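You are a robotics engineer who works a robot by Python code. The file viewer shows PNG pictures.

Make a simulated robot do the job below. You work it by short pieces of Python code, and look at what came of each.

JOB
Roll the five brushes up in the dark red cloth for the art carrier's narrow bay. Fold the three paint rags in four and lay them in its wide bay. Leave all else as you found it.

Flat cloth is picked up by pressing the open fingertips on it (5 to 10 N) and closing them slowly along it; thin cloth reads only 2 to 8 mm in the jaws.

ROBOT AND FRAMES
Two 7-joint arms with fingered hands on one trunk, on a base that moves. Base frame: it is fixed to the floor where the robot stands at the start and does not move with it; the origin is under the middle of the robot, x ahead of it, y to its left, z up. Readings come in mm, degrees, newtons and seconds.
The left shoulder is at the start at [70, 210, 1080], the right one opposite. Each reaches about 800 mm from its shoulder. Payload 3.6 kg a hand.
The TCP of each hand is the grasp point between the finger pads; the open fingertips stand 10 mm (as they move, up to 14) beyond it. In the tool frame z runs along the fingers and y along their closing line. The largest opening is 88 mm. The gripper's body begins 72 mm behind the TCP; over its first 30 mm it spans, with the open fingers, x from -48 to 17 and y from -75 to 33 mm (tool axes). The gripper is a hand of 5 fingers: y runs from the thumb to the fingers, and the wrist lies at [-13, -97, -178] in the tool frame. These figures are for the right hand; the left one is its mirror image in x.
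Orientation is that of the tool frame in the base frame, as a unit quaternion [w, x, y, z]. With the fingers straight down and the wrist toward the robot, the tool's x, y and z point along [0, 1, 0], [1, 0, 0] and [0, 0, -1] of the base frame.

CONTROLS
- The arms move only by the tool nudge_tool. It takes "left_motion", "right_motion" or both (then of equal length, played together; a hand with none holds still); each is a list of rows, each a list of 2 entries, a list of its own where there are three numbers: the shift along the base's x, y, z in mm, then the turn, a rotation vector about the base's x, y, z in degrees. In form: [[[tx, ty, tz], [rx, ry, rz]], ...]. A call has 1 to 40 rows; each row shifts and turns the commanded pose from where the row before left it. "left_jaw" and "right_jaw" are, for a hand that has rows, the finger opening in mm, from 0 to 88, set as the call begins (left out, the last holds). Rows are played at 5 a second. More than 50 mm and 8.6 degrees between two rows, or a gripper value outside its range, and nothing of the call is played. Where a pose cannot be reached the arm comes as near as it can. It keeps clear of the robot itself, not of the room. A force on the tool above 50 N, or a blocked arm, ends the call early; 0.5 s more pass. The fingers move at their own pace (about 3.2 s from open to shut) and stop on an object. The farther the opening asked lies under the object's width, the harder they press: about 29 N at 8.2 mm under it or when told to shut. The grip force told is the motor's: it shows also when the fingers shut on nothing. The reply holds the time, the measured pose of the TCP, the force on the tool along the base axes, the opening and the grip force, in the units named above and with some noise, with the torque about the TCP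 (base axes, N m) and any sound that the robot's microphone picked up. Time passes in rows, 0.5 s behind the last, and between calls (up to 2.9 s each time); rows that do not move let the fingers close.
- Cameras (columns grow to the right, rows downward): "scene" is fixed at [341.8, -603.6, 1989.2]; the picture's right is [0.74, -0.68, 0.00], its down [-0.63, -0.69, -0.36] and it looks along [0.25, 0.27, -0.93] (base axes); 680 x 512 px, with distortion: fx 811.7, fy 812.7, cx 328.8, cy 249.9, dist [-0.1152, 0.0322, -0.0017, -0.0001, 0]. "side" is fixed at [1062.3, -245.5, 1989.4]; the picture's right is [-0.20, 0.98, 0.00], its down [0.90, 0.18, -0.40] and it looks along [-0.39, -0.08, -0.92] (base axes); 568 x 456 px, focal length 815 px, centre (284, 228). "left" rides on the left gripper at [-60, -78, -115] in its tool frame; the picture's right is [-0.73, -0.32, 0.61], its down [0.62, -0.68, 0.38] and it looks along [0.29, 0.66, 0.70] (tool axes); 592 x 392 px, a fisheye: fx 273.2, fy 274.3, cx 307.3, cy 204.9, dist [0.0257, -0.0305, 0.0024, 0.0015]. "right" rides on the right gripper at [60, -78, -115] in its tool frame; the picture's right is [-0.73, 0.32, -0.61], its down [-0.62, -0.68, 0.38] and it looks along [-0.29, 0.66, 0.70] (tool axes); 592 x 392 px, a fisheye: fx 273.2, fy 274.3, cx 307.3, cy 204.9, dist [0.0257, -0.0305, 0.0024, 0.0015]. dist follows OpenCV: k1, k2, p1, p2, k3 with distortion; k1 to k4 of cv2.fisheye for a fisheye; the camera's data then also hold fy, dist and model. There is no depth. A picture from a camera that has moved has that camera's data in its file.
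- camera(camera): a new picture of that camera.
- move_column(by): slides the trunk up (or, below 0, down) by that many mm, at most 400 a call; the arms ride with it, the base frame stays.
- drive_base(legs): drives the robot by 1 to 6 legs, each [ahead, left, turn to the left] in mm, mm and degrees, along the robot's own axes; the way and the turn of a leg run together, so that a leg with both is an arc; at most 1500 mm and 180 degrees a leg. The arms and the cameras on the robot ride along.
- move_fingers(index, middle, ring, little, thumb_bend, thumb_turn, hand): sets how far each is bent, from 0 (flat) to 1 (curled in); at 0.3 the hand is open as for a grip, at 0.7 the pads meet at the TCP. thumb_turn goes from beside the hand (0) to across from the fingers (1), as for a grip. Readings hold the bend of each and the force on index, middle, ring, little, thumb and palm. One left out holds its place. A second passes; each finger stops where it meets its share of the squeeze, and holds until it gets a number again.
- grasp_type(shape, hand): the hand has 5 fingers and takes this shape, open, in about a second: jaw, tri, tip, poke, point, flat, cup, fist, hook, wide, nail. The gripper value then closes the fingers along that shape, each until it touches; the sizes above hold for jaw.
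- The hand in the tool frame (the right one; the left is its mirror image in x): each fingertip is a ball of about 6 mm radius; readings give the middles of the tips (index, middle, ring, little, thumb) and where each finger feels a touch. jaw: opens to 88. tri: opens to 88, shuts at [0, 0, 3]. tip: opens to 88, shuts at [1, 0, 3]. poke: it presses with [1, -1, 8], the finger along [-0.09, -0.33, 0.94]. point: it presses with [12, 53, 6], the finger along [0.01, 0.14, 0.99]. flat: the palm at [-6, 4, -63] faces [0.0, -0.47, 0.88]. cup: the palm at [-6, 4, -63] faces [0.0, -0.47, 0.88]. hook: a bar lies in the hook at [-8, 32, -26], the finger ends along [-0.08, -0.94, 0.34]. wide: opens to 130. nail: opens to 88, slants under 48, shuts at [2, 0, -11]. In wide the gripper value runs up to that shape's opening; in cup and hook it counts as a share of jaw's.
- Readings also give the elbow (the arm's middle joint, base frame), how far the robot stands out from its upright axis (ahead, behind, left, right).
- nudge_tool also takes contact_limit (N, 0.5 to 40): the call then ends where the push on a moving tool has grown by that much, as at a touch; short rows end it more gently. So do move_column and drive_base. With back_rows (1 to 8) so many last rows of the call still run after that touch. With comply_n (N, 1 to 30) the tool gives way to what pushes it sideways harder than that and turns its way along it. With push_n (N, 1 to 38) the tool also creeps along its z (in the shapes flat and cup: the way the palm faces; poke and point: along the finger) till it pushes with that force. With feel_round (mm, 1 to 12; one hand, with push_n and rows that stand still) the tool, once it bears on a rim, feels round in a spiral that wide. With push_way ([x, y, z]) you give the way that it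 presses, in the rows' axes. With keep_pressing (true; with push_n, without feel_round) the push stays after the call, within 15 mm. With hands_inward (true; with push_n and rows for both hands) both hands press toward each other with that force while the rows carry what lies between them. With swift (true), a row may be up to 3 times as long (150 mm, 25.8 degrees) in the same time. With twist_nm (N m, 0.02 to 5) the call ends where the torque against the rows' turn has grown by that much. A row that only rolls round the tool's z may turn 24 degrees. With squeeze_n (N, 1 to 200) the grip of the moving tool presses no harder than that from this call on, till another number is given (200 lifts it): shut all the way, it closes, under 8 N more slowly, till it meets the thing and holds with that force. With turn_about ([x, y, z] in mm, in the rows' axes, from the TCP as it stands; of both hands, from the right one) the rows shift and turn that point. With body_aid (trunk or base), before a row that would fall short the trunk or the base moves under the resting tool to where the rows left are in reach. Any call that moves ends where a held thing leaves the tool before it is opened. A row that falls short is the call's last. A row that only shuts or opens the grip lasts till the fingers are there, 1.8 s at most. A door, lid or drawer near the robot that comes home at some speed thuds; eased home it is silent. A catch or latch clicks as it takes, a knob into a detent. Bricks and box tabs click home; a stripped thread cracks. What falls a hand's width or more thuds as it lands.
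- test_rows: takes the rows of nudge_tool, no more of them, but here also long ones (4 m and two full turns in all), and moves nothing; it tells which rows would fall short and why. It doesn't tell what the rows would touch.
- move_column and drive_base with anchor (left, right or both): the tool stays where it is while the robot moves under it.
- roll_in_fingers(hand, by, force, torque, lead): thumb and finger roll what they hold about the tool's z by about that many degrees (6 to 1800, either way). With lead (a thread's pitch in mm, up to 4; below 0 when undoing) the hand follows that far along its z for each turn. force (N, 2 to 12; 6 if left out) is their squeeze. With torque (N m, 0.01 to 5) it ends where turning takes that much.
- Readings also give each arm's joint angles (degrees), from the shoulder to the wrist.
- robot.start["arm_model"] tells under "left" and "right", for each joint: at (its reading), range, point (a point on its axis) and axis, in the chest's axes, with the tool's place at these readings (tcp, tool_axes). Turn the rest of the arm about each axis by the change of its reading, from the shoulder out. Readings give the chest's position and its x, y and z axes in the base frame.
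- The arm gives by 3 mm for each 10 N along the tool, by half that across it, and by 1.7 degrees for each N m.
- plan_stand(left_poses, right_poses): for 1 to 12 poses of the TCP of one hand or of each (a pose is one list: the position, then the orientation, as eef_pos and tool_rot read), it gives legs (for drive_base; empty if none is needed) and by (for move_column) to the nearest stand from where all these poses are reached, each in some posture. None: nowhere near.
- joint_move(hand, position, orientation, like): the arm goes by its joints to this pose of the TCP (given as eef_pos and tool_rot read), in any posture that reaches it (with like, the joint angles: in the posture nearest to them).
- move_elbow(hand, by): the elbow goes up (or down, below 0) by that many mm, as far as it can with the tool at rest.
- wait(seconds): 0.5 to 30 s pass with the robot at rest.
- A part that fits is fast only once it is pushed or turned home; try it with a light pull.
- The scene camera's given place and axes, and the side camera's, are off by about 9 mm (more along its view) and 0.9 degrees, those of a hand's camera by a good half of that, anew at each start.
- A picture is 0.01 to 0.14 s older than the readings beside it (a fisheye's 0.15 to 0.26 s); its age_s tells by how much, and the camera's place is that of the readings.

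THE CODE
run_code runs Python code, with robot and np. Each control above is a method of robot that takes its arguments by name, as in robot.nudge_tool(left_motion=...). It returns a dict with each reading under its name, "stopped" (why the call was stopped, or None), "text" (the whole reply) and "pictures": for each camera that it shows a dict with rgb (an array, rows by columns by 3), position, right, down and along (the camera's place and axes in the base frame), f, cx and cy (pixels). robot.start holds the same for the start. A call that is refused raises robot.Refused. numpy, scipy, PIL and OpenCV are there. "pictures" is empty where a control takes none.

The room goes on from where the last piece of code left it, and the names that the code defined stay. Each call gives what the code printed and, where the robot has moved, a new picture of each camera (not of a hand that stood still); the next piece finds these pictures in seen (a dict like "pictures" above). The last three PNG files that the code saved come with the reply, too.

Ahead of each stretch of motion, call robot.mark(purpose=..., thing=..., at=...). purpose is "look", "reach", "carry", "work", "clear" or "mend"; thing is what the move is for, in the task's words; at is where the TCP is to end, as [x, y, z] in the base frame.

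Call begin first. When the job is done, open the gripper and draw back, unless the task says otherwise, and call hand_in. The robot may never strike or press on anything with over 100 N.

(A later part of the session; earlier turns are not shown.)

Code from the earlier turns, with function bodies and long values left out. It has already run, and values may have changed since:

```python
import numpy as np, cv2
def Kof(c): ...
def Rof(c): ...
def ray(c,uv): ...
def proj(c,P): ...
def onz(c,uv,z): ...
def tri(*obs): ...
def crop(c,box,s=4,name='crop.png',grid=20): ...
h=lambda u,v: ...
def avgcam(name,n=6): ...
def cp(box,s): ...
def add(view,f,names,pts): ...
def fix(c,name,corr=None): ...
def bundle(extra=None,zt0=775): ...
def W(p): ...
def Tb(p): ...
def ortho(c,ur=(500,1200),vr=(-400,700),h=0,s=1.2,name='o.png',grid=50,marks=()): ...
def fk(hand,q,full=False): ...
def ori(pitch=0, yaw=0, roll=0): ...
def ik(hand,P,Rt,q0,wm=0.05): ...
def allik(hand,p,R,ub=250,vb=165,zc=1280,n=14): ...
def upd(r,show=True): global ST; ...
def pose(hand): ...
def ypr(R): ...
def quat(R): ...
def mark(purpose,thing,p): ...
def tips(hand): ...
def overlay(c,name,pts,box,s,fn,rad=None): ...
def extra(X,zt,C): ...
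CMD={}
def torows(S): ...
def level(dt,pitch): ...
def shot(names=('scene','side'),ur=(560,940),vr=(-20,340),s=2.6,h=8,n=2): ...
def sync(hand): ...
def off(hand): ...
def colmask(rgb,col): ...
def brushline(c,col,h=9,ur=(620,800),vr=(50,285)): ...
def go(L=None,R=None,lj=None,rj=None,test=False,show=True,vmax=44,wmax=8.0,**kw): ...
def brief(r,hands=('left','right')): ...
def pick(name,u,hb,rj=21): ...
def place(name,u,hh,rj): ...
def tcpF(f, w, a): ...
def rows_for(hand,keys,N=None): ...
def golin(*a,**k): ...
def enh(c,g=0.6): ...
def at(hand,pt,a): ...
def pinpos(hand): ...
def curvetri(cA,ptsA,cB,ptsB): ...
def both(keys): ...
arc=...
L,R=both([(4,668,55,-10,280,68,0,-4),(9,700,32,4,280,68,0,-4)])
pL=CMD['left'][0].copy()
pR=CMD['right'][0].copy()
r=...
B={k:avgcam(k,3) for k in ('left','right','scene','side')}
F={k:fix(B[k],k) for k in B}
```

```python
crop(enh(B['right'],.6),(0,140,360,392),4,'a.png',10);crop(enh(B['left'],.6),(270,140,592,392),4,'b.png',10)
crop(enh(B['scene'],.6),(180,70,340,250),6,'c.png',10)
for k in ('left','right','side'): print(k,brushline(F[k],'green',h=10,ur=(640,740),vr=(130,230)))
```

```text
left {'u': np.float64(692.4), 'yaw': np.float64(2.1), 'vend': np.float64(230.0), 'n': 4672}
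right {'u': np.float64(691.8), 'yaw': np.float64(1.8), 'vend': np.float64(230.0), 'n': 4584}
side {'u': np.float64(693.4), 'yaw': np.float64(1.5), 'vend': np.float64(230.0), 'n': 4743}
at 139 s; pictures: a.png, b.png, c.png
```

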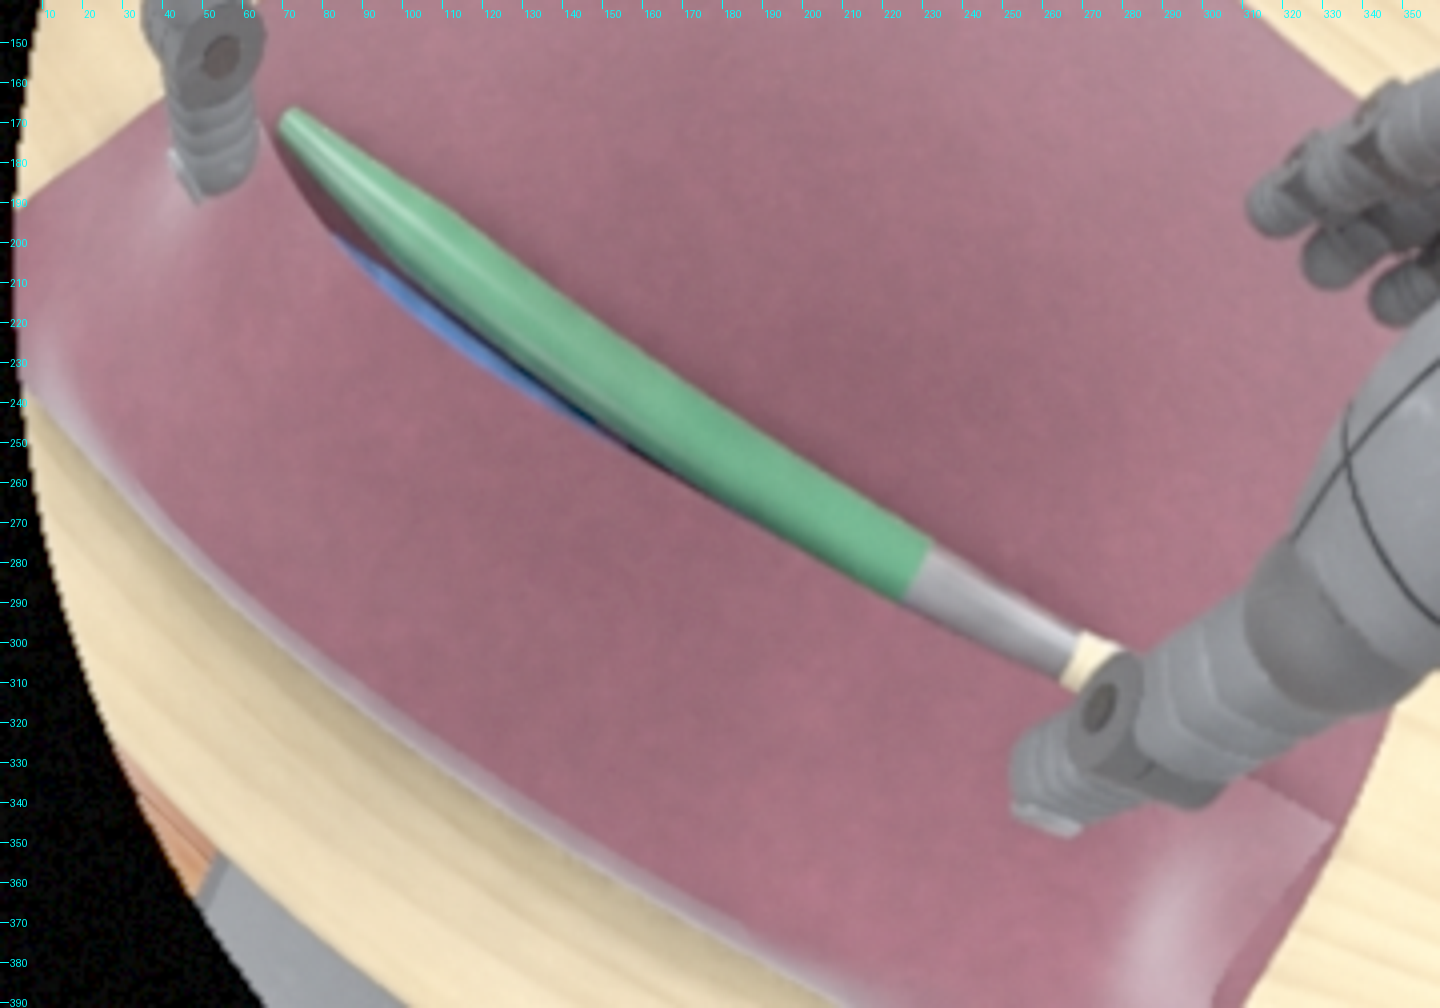

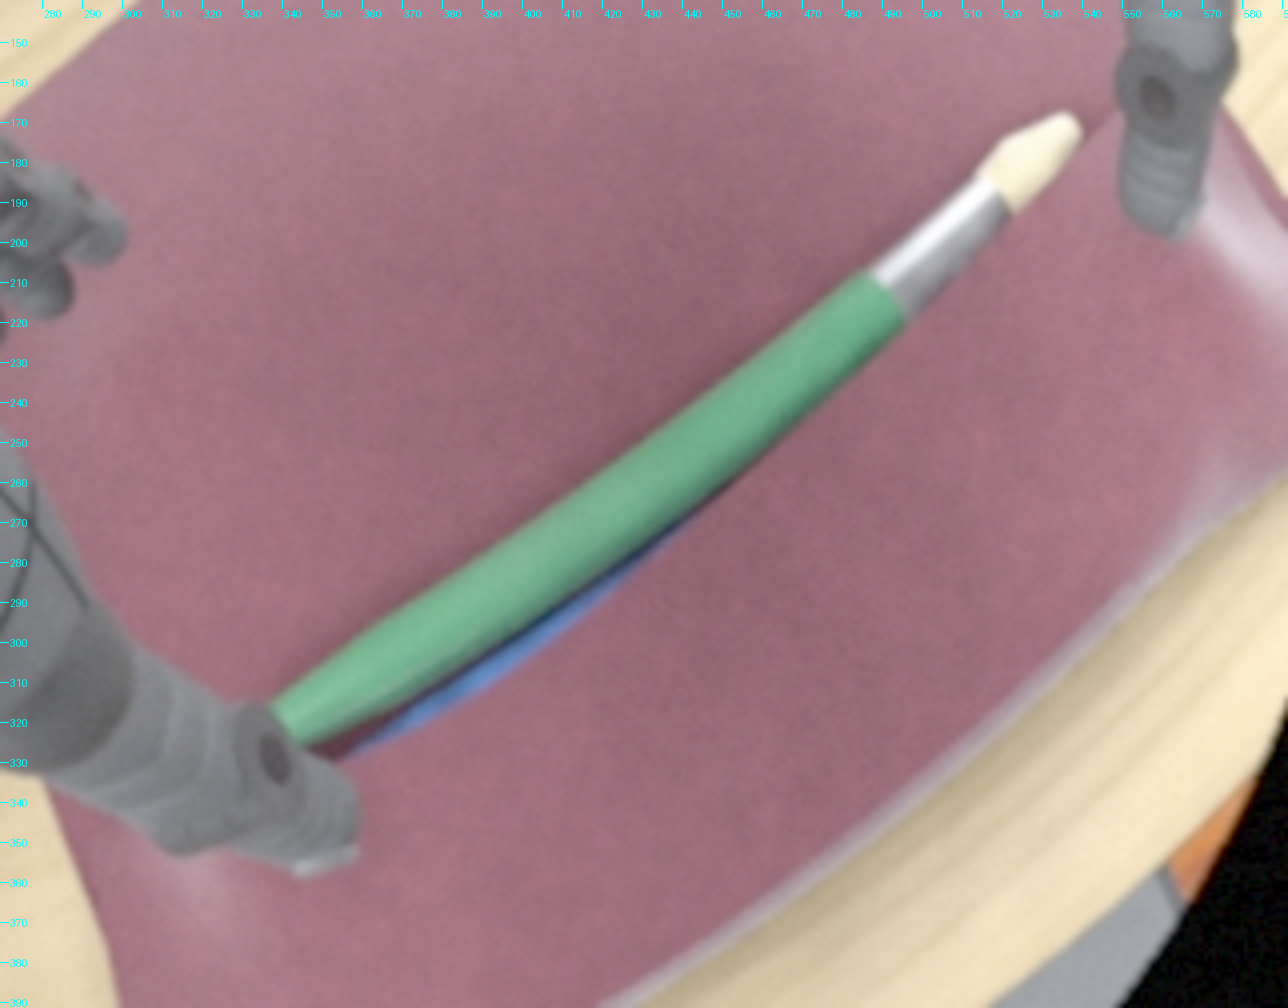

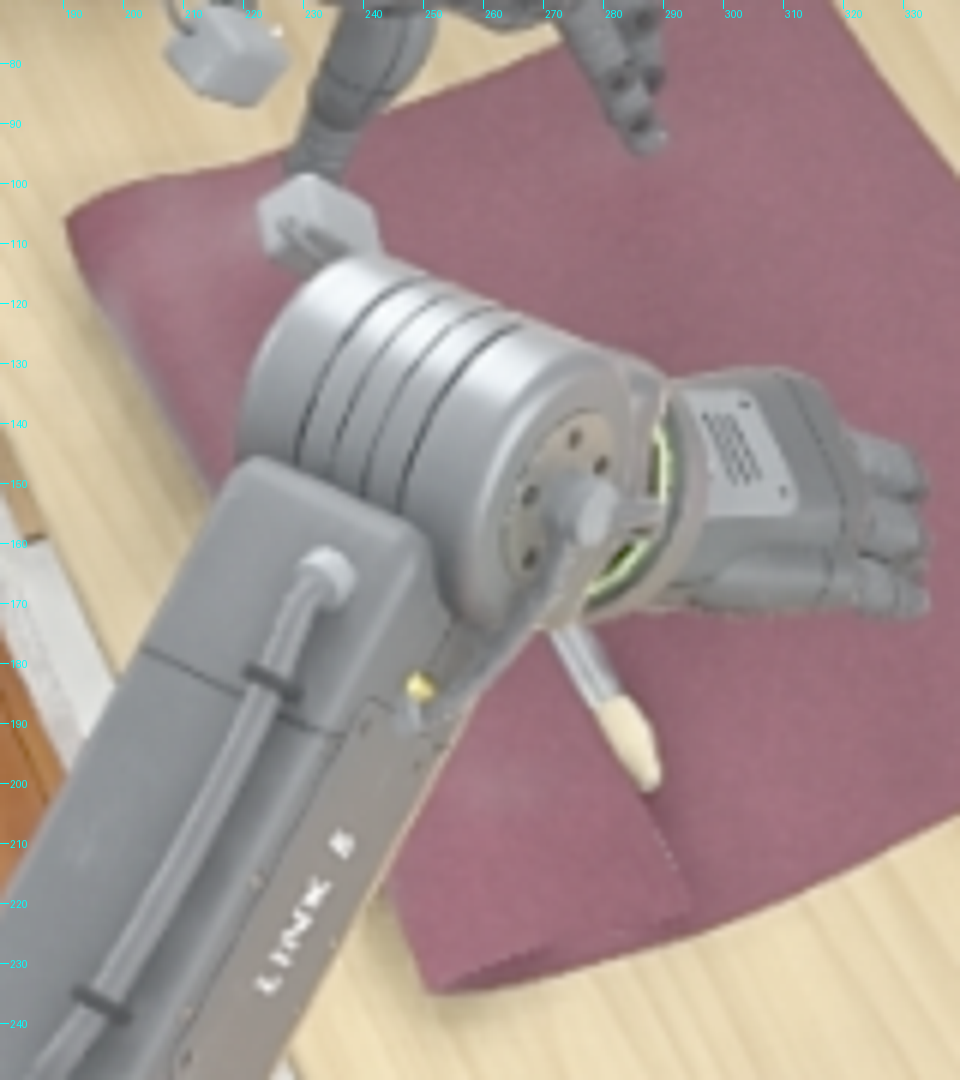

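```python
ortho(enh(F['right'],.6),(600,730),(20,320),19,4,'a.png',10);ortho(enh(F['left'],.6),(600,730),(20,320),19,4,'b.png',10)
TIPS={h:np.array(robot.start[h+'_fingertips']) for h in ('left','right')}
for ro in (10,14): print(ro,(TIPS['right']@ori(0,0,ro).T))
def FF(u,h,ph,w=88,vL=227,vR=117,ro=14,du=0):
    aL=(ph,0,-ro);aR=(ph,0,ro)
    return (tcpF((u+du,vL,h),w,aL),aL),(tcpF((u,vR,h),w,aR),aR)
def keysF(ks,**kw):
    L=[];R=[]
    for k in ks:
        l,r_=FF(*k[1:4],**{**kw,**(k[4] if len(k)>4 else {})}); L.append((k[0],*l));R.append((k[0],*r_))
    return L,R
L,R=keysF([(6,672,45,-2),(10,668,25,-2),(18,712,26,-2),(22,716,15,0)]); go(L,R,test=True)
```

```text
10 [[ 49.    5.4  -0.9]
 [ 49.7  -8.8  -4.5]
 [ 49.5 -22.9  -4.1]
 [ 47.9 -37.3   9.6]
 [-49.7   0.2  -0.8]]
14 [[ 49.    5.5  -0.5]
 [ 49.7  -8.4  -5.1]
 [ 49.5 -22.6  -5.7]
 [ 47.9 -37.9   6.9]
 [-49.7   0.3  -0.8]]
22 every row is in reach
left fingertips at the last pose, as now bent (base frame): [[749.0, 0.0, 813.0], [753.0, 13.0, 808.0], [758.0, 27.0, 808.0], [760.0, 43.0, 820.0], [655.0, 35.0, 813.0]]
right fingertips at the last pose, as now bent (base frame): [[719.0, -96.0, 813.0], [716.0, -109.0, 809.0], [711.0, -123.0, 808.0], [704.0, -137.0, 821.0], [622.0, -71.0, 813.0]]
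at 141 s; pictures: scene, side, a.png, b.png
```

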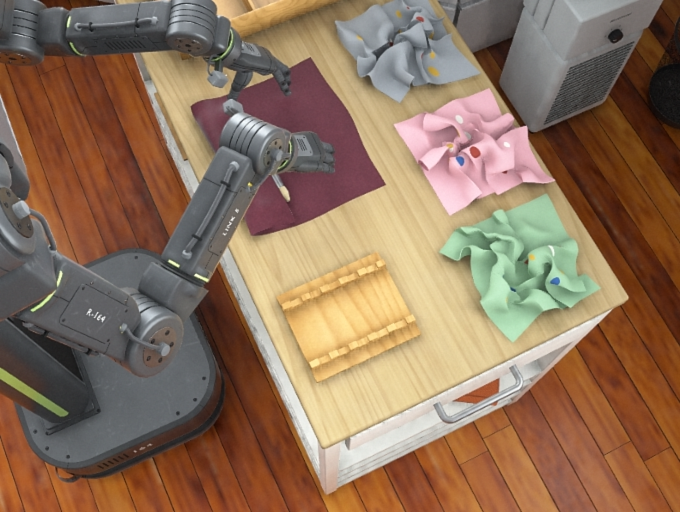

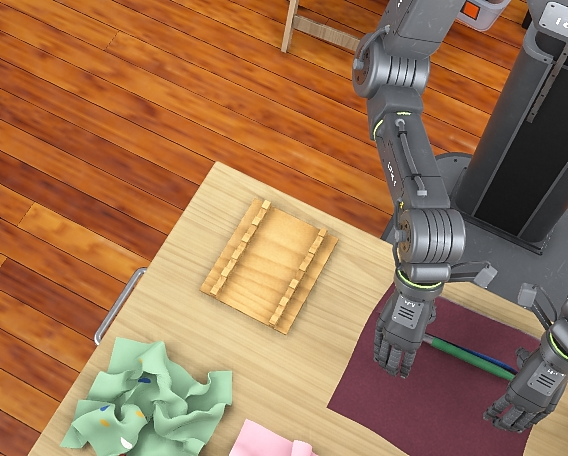

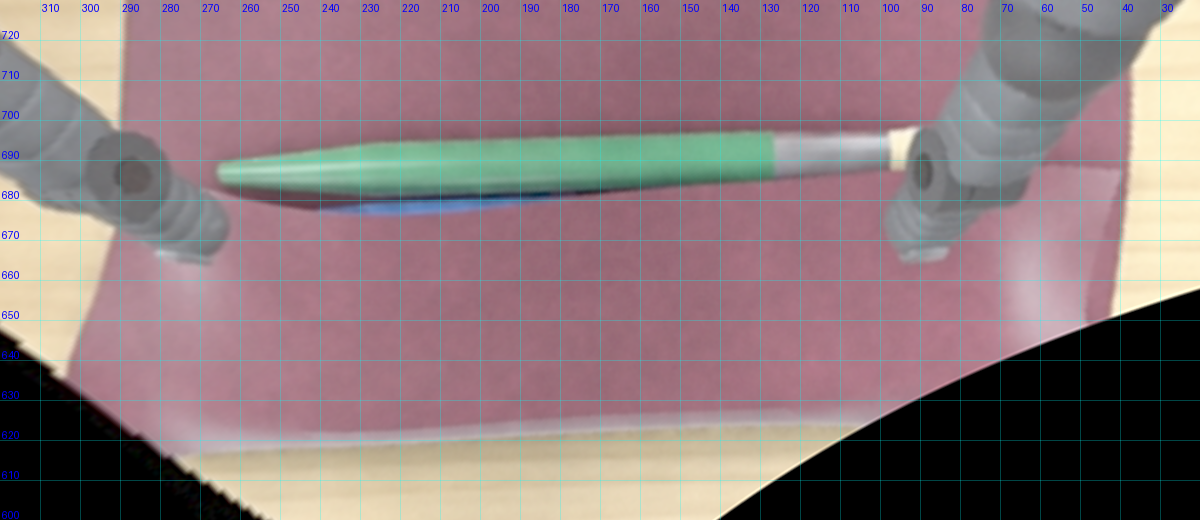

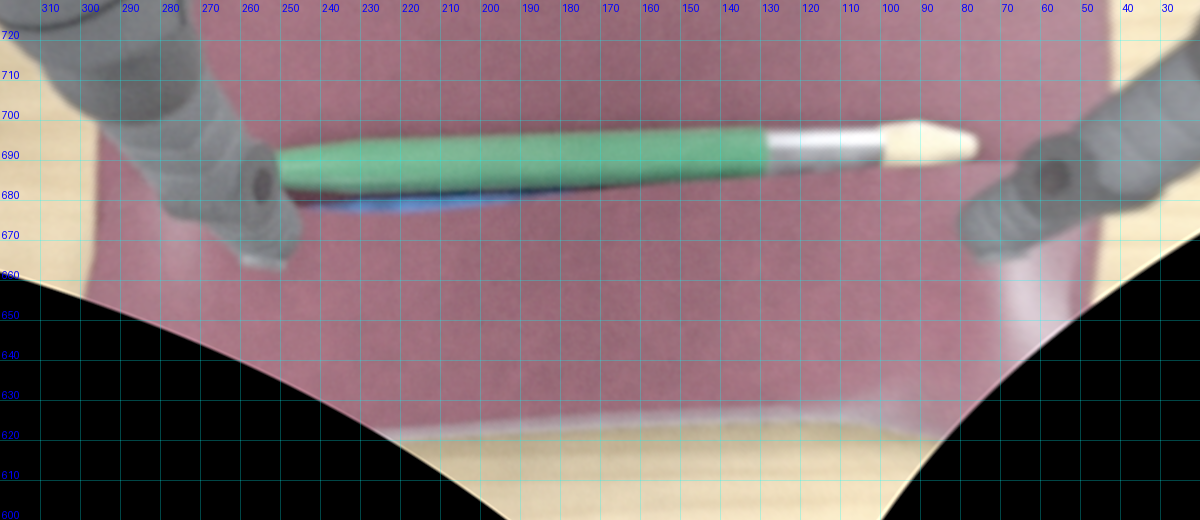

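```python
L,R=keysF([(7,668.5,34,-2)],du=-8)
mark('reach','the flap of the dark red cloth',R[-1][1]-(0,0,8))
r=go(L,R); print(tips('left'),tips('right'))
L,R=keysF([(4,668.5,21,-2)],du=-8)
r=go(L,R,contact_limit=3); print(tips('left'),tips('right'))
```

```text
t 143.0 stopped None
 L p [609.2 228.7  35.1] pyr [ -1.8  -0.1 -14.2] F [-0.2 -0.9  0.8] w 81.1 g 0.1 ff [0.0, 0.0, 0.0, 0.0, 0.0, 0.1] q [-14, 19, -33, 120, -7, -59, 46] touch None
 R p [617.4 117.4  35.7] pyr [-2.1  0.1 13.7] F [0.1 0.3 0.1] w 79.9 g 0.1 ff [0.0, 0.0, 0.0, 0.0, 0.0, 0.0] q [-11, 17, -36, 118, -10, -61, 47] touch None
[[659.1 223.5  35.9]
 [659.6 236.3  29.9]
 [659.6 250.7  30.8]
 [656.6 267.3  43.6]
 [558.9 228.   32.5]] [[666.4 122.8  36.4]
 [668.1 108.8  32.7]
 [667.2  95.   30.8]
 [664.5  78.3  45.1]
 [566.5 117.7  32.8]]
t 144.6 stopped stopped in row 4 (left hand): the force on the tool changed by as much as was asked; the commanded pose now lies on the row's line, as far along as the tool got
 L p [609.6 228.7  26.7] pyr [ -1.8  -0.1 -14.2] F [-0.3 -1.5  0.9] w 80.9 g 0.1 ff [0.1, 0.0, 0.0, 0.1, 0.0, 0.1] q [-14, 19, -33, 118, -8, -57, 46] touch None
 R p [617.5 117.5  26.5] pyr [-2.1  0.1 13.6] F [-0.6  0.6  0. ] w 79.7 g 0.0 ff [0.1, 0.0, 0.0, 0.0, 0.1, 0.0] q [-11, 17, -36, 116, -10, -59, 48] touch None
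[[659.5 223.5  27.5]
 [660.  236.7  23.3]
 [660.  250.7  22.4]
 [656.9 267.3  35.2]
 [559.2 228.   24.1]] [[666.5 122.9  27.2]
 [668.1 108.9  23.4]
 [667.2  95.2  21.6]
 [664.5  78.4  35.9]
 [566.6 117.8  23.6]]
at 145 s; pictures: scene, right, left, side
```

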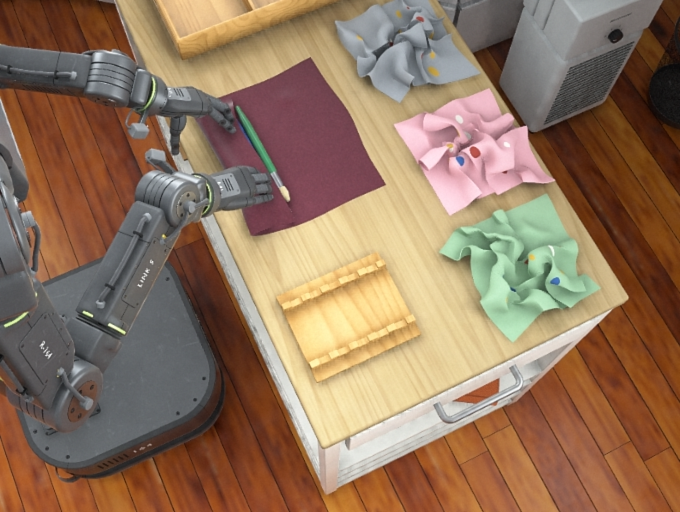

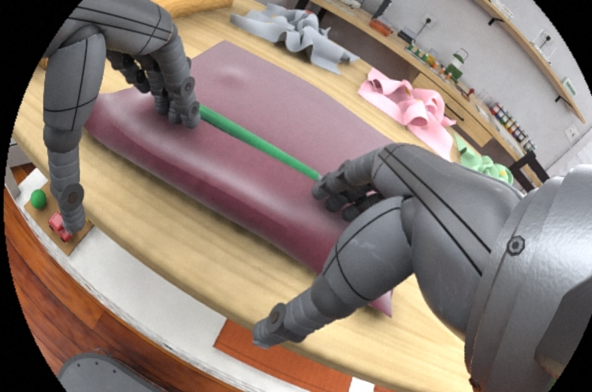

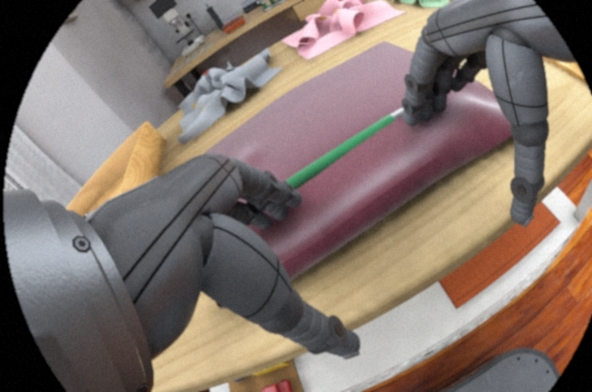

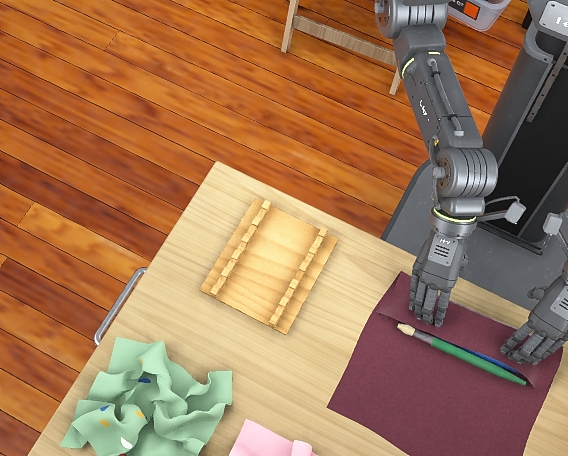

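```python
pL=CMD['left'][0].copy();pR=CMD['right'][0].copy()
mark('work','the flap of the dark red cloth',pR+(30,0,0))
r=go([(2,pL+(3,0,-.5)),(9,pL+(33,0,0.6))],[(2,pR+(3,0,-.8)),(9,pR+(29,0,0))]); print(tips('left')[:3],tips('right')[:3])
def look(h=18,ur=(590,790),vr=(10,330),cams=('side','right','left')):
    global B,F
    B={k:avgcam(k,3) for k in ('left','right','scene','side')}
    F={k:fix(B[k],k) for k in B}
    ims=[ortho(enh(F[k],.6),ur,vr,h,3,None,10 if ur[1]-ur[0]<150 else 25) for k in cams]
    for im,fn in zip(ims,['a.png','b.png','c.png']): im.save(fn)
look()
```

```text
t 147.2 stopped None
 L p [642.2 228.8  27.4] pyr [ -1.9  -0.1 -14.1] F [-0.3 -1.3  1. ] w 80.4 g 0.0 ff [0.0, 0.1, 0.0, 0.0, 0.0, 0.0] q [-9, 18, -32, 114, -4, -58, 44] touch None
 R p [647.2 117.   26.3] pyr [-2.1  0.1 13.6] F [-0.1 -0.   0.2] w 79.9 g 0.1 ff [0.0, 0.0, 0.0, 0.1, 0.0, 0.0] q [-6, 16, -35, 112, -7, -59, 46] touch None
[[692.1 223.6  28.3]
 [692.7 236.9  24.1]
 [692.6 250.8  23.2]] [[696.2 122.3  27. ]
 [697.9 108.3  23.2]
 [696.9  94.6  21.4]]
at 148 s; pictures: scene, right, left, side, a.png, b.png, c.png
```

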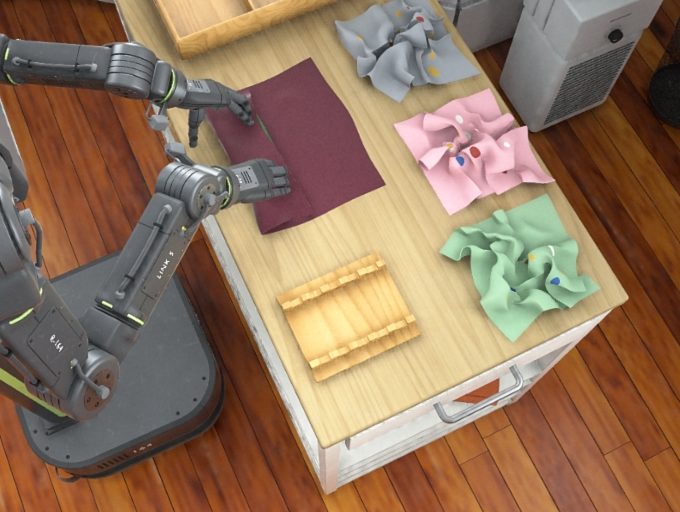

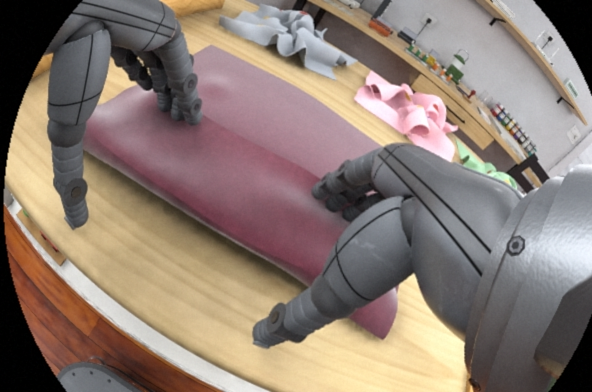

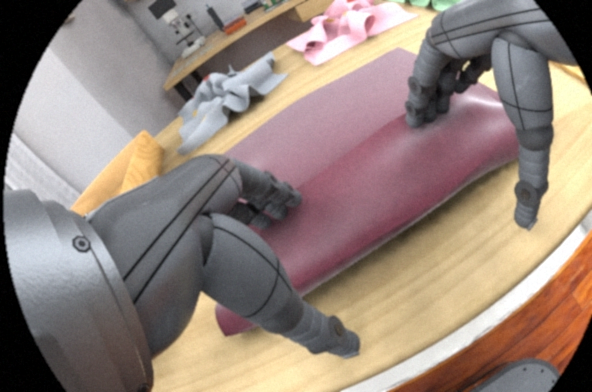

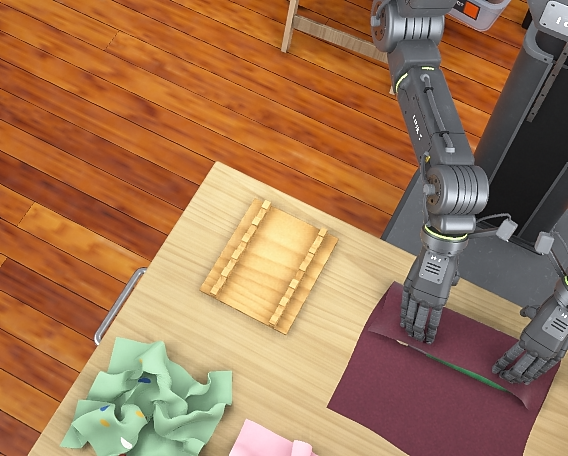

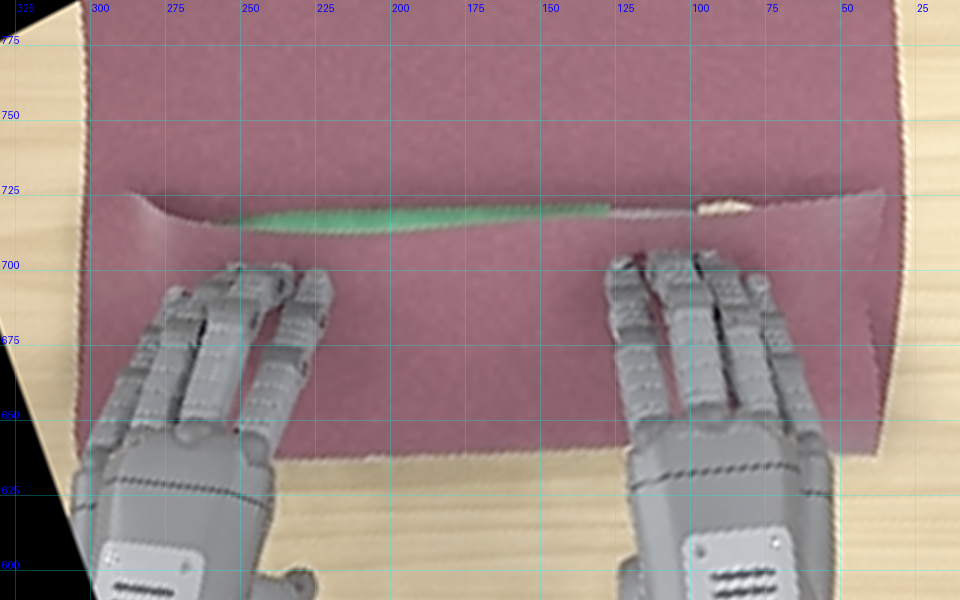

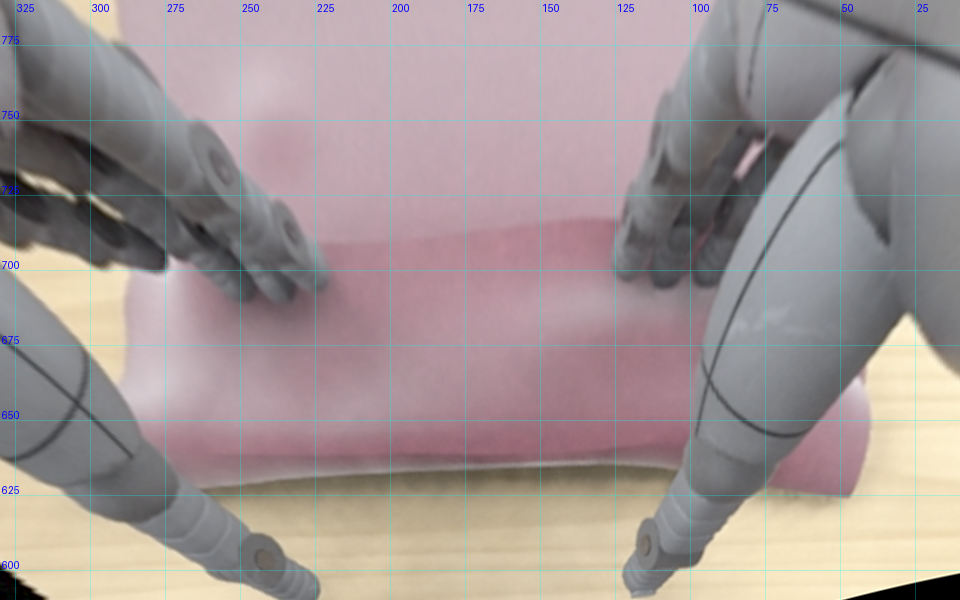

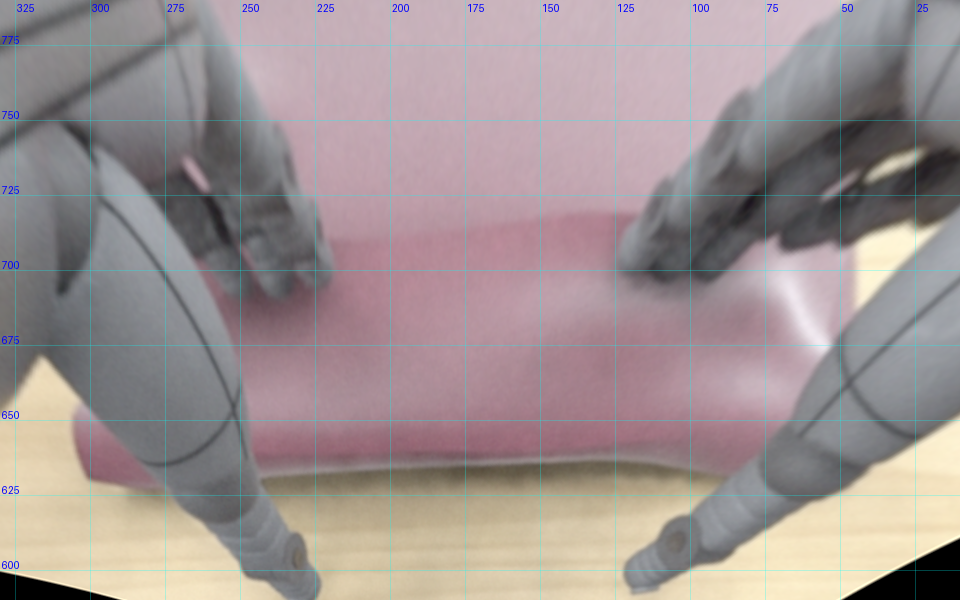

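```python
pL=CMD['left'][0].copy();pR=CMD['right'][0].copy()
mark('work','the flap of the dark red cloth',pR+(28,0,2))
r=go([(4,pL+(12,0,1.8)),(9,pL+(32,0,2.0))],[(4,pR+(11,0,2.2)),(9,pR+(28,0,2.6))]); print(tips('left')[:3],tips('right')[:3])
look()
```

```text
t 150.8 stopped None
 L p [674.1 228.6  29.5] pyr [ -1.8  -0.1 -14.2] F [-0.7 -1.1  0. ] w 81.1 g 0.0 ff [0.0, 0.0, 0.1, 0.0, 0.0, 0.1] q [-3, 17, -32, 110, -1, -59, 43] touch None
 R p [674.6 116.7  29.1] pyr [-2.1  0.1 13.6] F [-1.3  0.5  0.1] w 79.7 g 0.2 ff [0.1, 0.1, 0.0, 0.1, 0.1, 0.1] q [-2, 15, -34, 108, -4, -60, 44] touch None
[[724.  223.4  30.3]
 [724.6 236.6  26.1]
 [724.5 250.6  25.2]] [[723.6 122.1  29.8]
 [725.3 108.1  26. ]
 [724.4  94.3  24.2]]
at 152 s; pictures: scene, right, left, side, a.png, b.png, c.png
```

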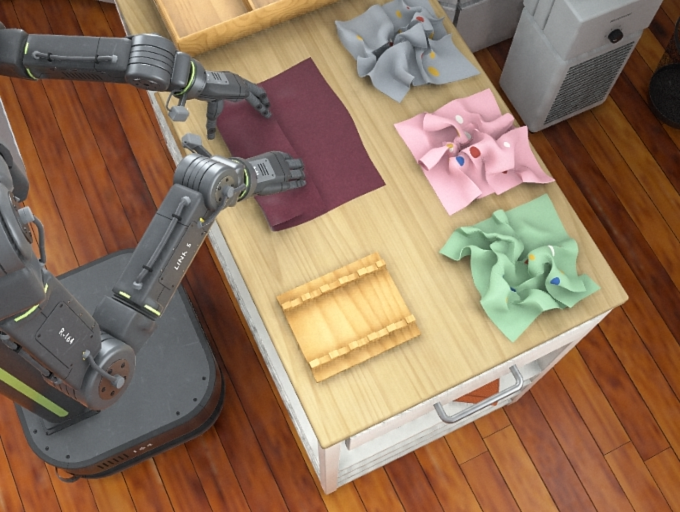

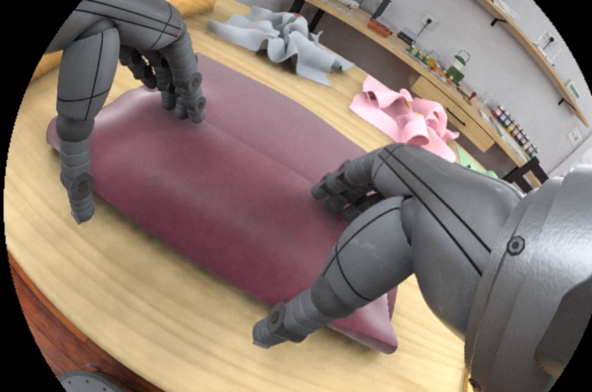

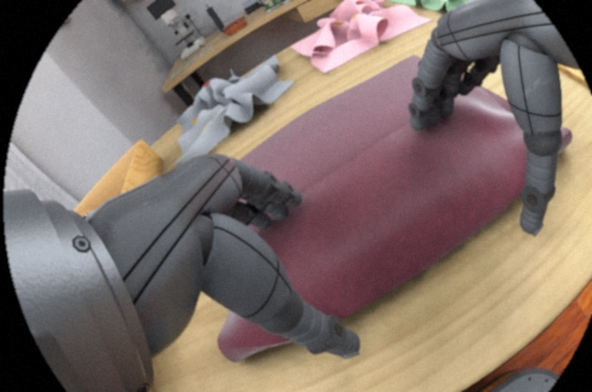

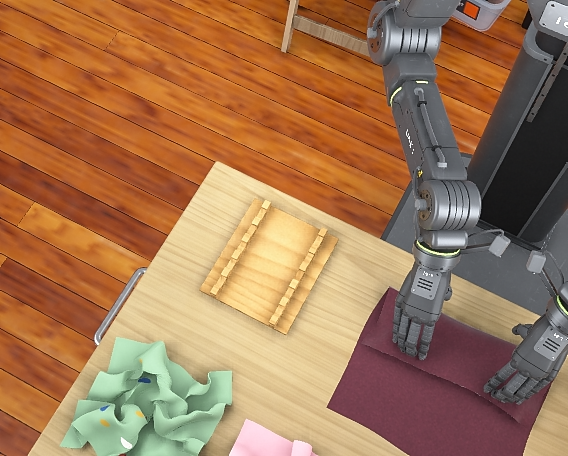

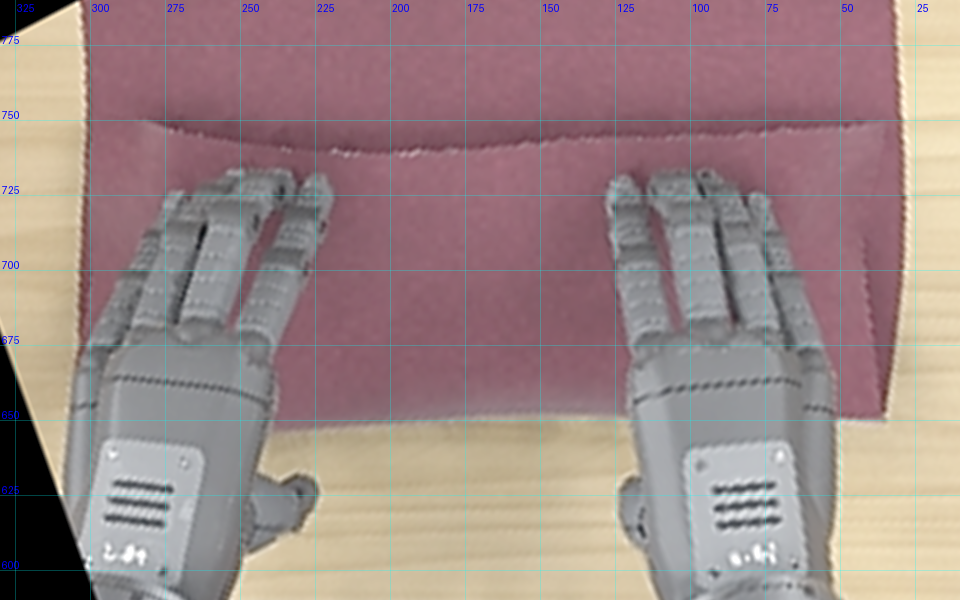

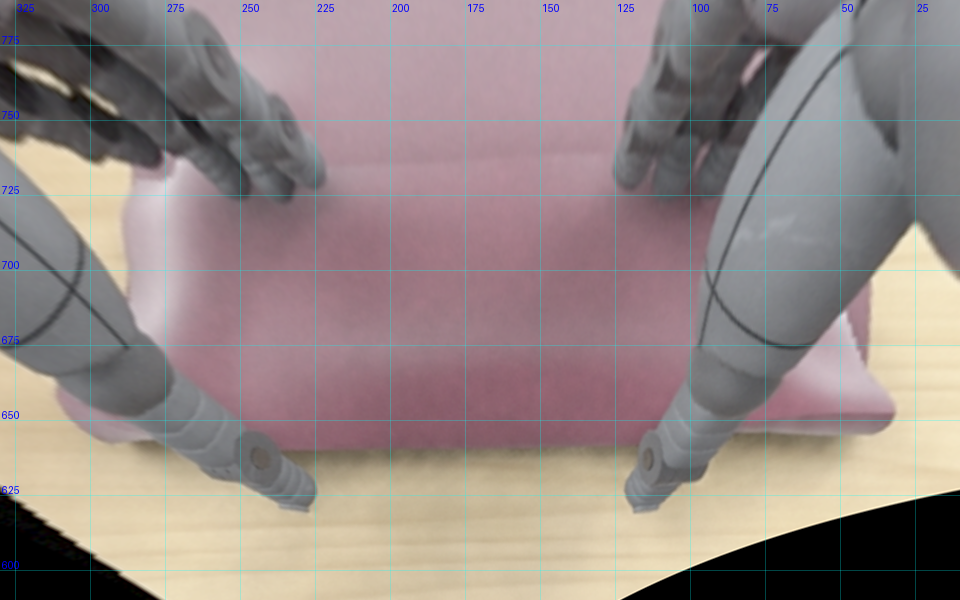

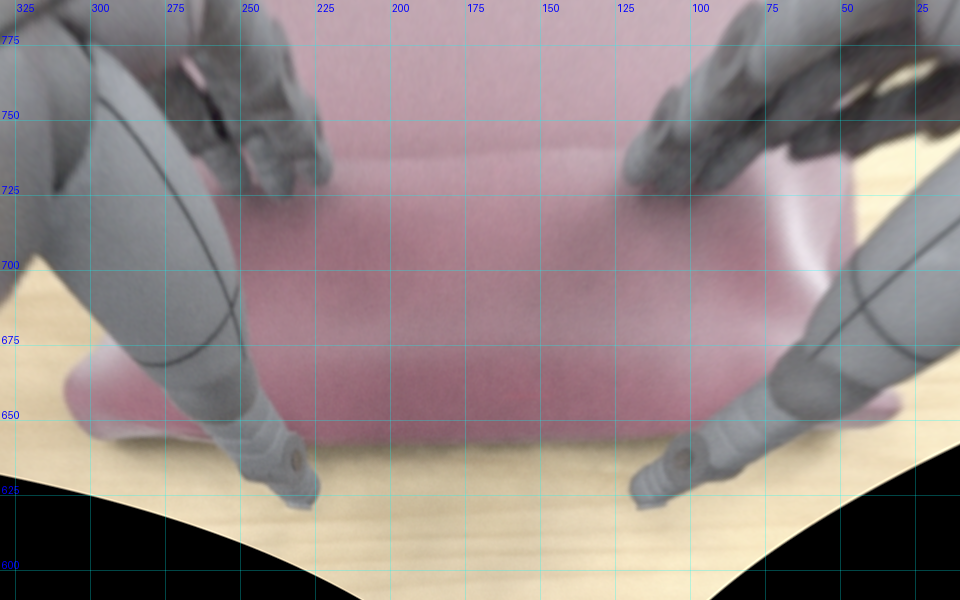

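```python
pL=CMD['left'][0].copy();pR=CMD['right'][0].copy()
ds=[(3,8,-.8),(5,15,-3.6),(7,20,-7.5),(9,21.5,-10.3)]
mark('work','the flap of the dark red cloth',pR+(21.5,0,-10.3))
r=go([(k,pL+(x,0,z*1.08)) for k,x,z in ds],[(k,pR+(x,0,z)) for k,x,z in ds],contact_limit=6); print(tips('left'),tips('right'))
look(h=10)
```

```text
t 154.6 stopped None
 L p [695.8 228.7  18.5] pyr [ -1.8  -0.1 -14.2] F [-1.  -1.1  0.6] w 81.1 g 0.1 ff [0.0, 0.1, 0.0, 0.1, 0.0, 0.0] q [0, 16, -31, 104, 0, -56, 42] touch None
 R p [695.8 116.5  18.9] pyr [-2.1  0.1 13.6] F [-1.   0.5  0.3] w 79.7 g 0.1 ff [0.0, 0.0, 0.0, 0.0, 0.0, 0.0] q [1, 14, -34, 103, -3, -57, 44] touch None
[[745.7 223.4  19.3]
 [746.2 236.7  15.1]
 [746.2 250.6  14.2]
 [743.1 267.3  27. ]
 [645.4 228.   15.9]] [[744.8 121.9  19.6]
 [746.5 107.9  15.8]
 [745.6  94.1  14. ]
 [742.9  77.4  28.3]
 [644.9 116.8  16. ]]
at 156 s; pictures: scene, right, left, side, a.png, b.png, c.png
```

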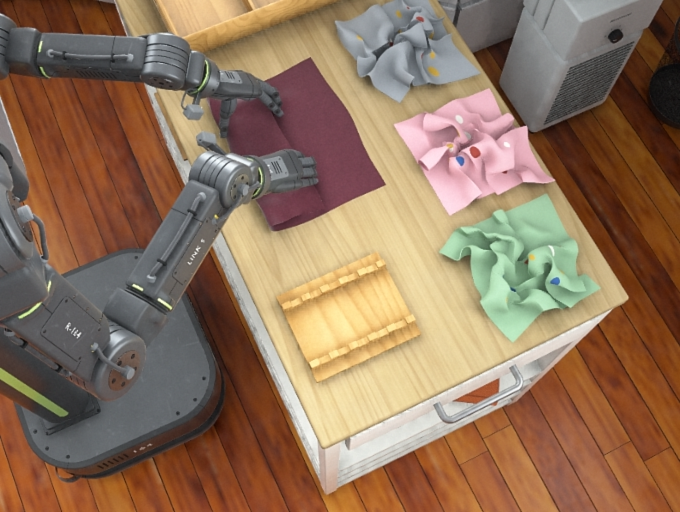

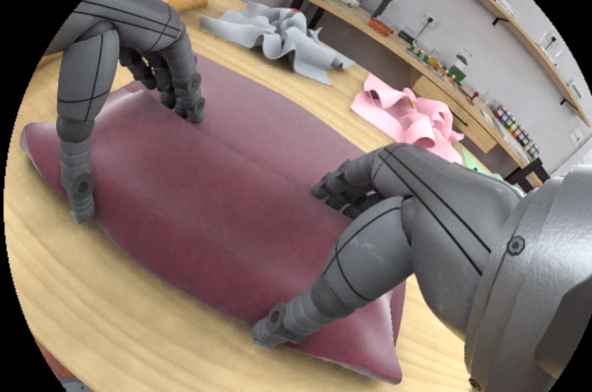

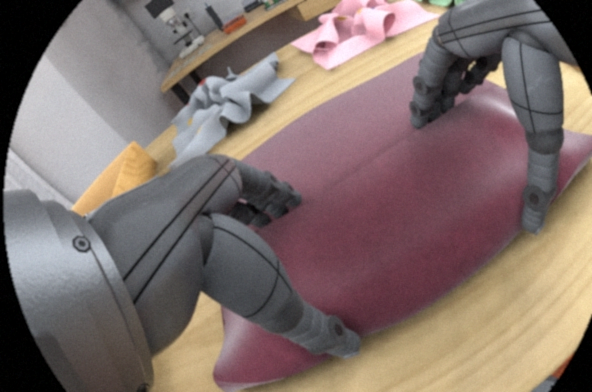

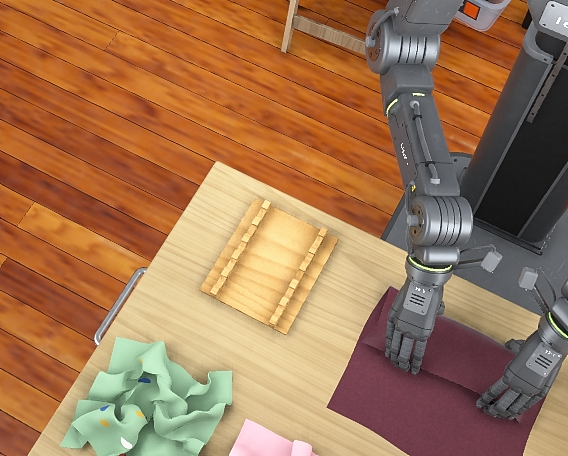

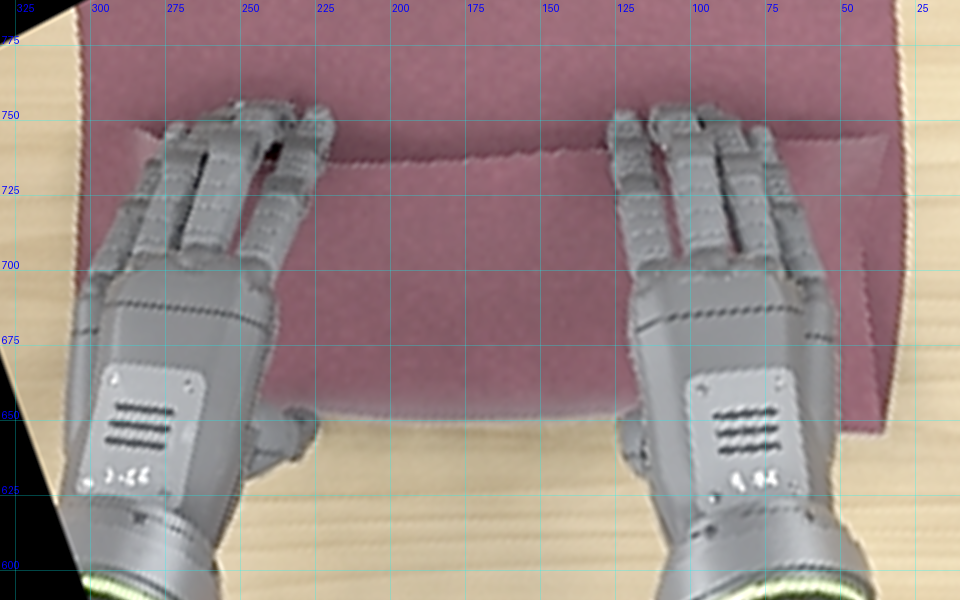

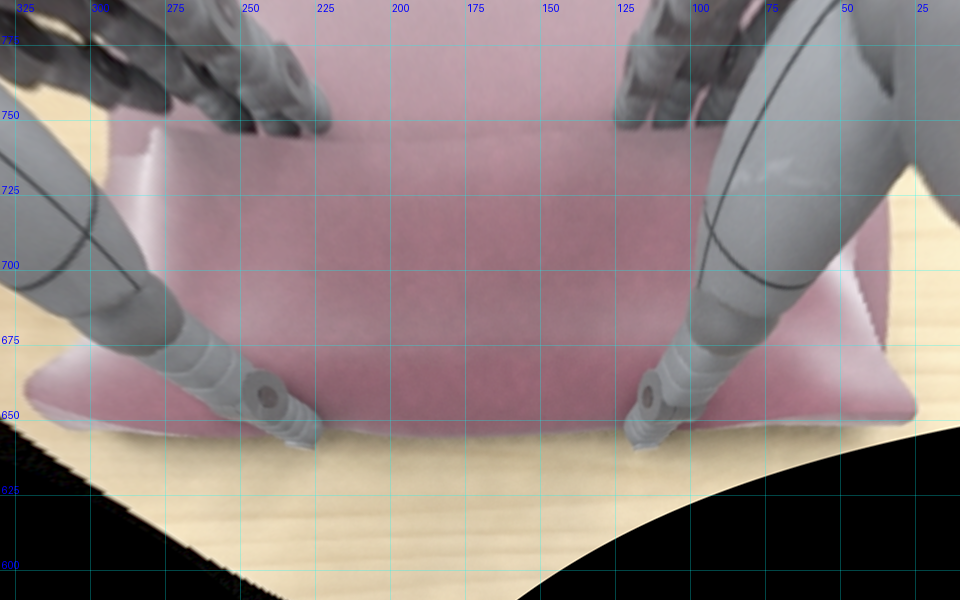

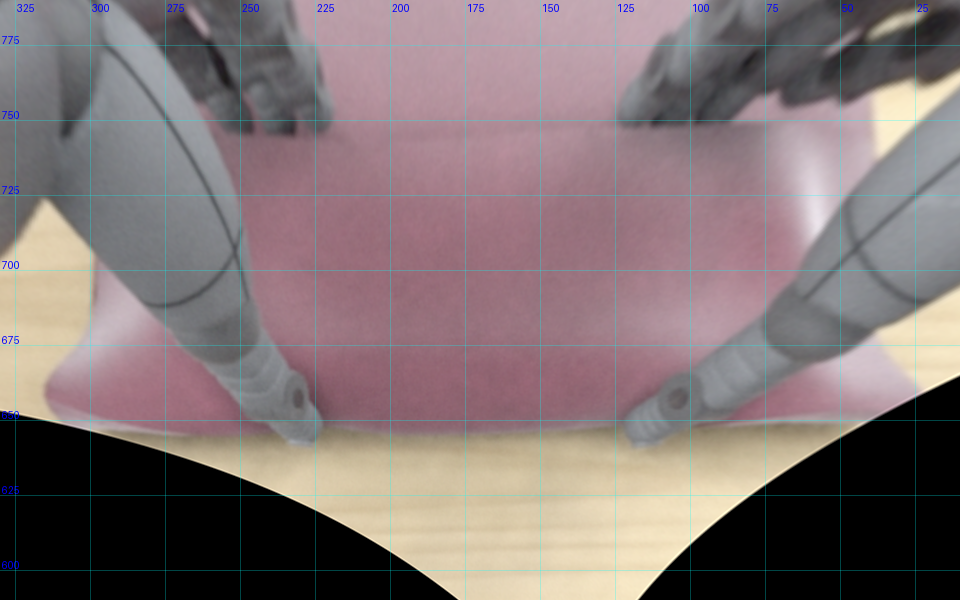

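```python
def TF(u,h,ph,vL=227,vR=117,ro=14,du=0,dh=0):
    return ((u+du,vL+1,h+dh),(ph,0,-ro)),((u,vR,h),(ph,0,ro))
def keysT(ks,**kw):
    L=[];R=[]
    for k in ks:
        l,r_=TF(*k[1:4],**{**kw,**(k[4] if len(k)>4 else {})}); L.append((k[0],*l));R.append((k[0],*r_))
    return L,R
print(CMD)
L,R=keysT([(4,697,27,-11)]); mark('work','the flap of the dark red cloth',(698,117,26))
r=go(L,R,show=False)
L,R=keysT([(5,698,26.5,-13)]); r=go(L,R,lj=62,rj=62); print(tips('left'),tips('right'))
look(h=14)
```

```text
{'left': (array([696.1, 228.7,  18.2]), array([ -1.8,  -0.1, -14.2])), 'right': (array([696. , 117.5,  18.8]), array([-2.1,  0.1, 13.6]))}
t 158.8 stopped None
 L p [697.5 228.1  26.2] pyr [-12.7  -0.1 -14. ] F [ 0.2 -0.8  0.1] w 61.2 g 0.0 ff [0.0, 0.1, 0.0, 0.0, 0.0, 0.1] q [-6, 15, -31, 106, -11, -45, 44] touch None
 R p [698.  116.5  26.4] pyr [-12.9   0.   14. ] F [-0.8  0.4 -0.2] w 62.9 g 0.1 ff [0.0, 0.1, 0.0, 0.0, 0.1, 0.0] q [-4, 14, -33, 104, -14, -46, 47] touch None
[[733.4 222.4  32.9]
 [735.7 236.2  28.4]
 [735.3 250.5  29. ]
 [733.7 265.5  37.9]
 [661.5 227.5  15.5]] [[734.  122.8  32.5]
 [735.2 108.6  29.6]
 [736.8  94.6  29.8]
 [734.7  80.4  36.5]
 [661.1 117.3  15.9]]
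at 159 s; pictures: scene, right, left, side, a.png, b.png, c.png
```

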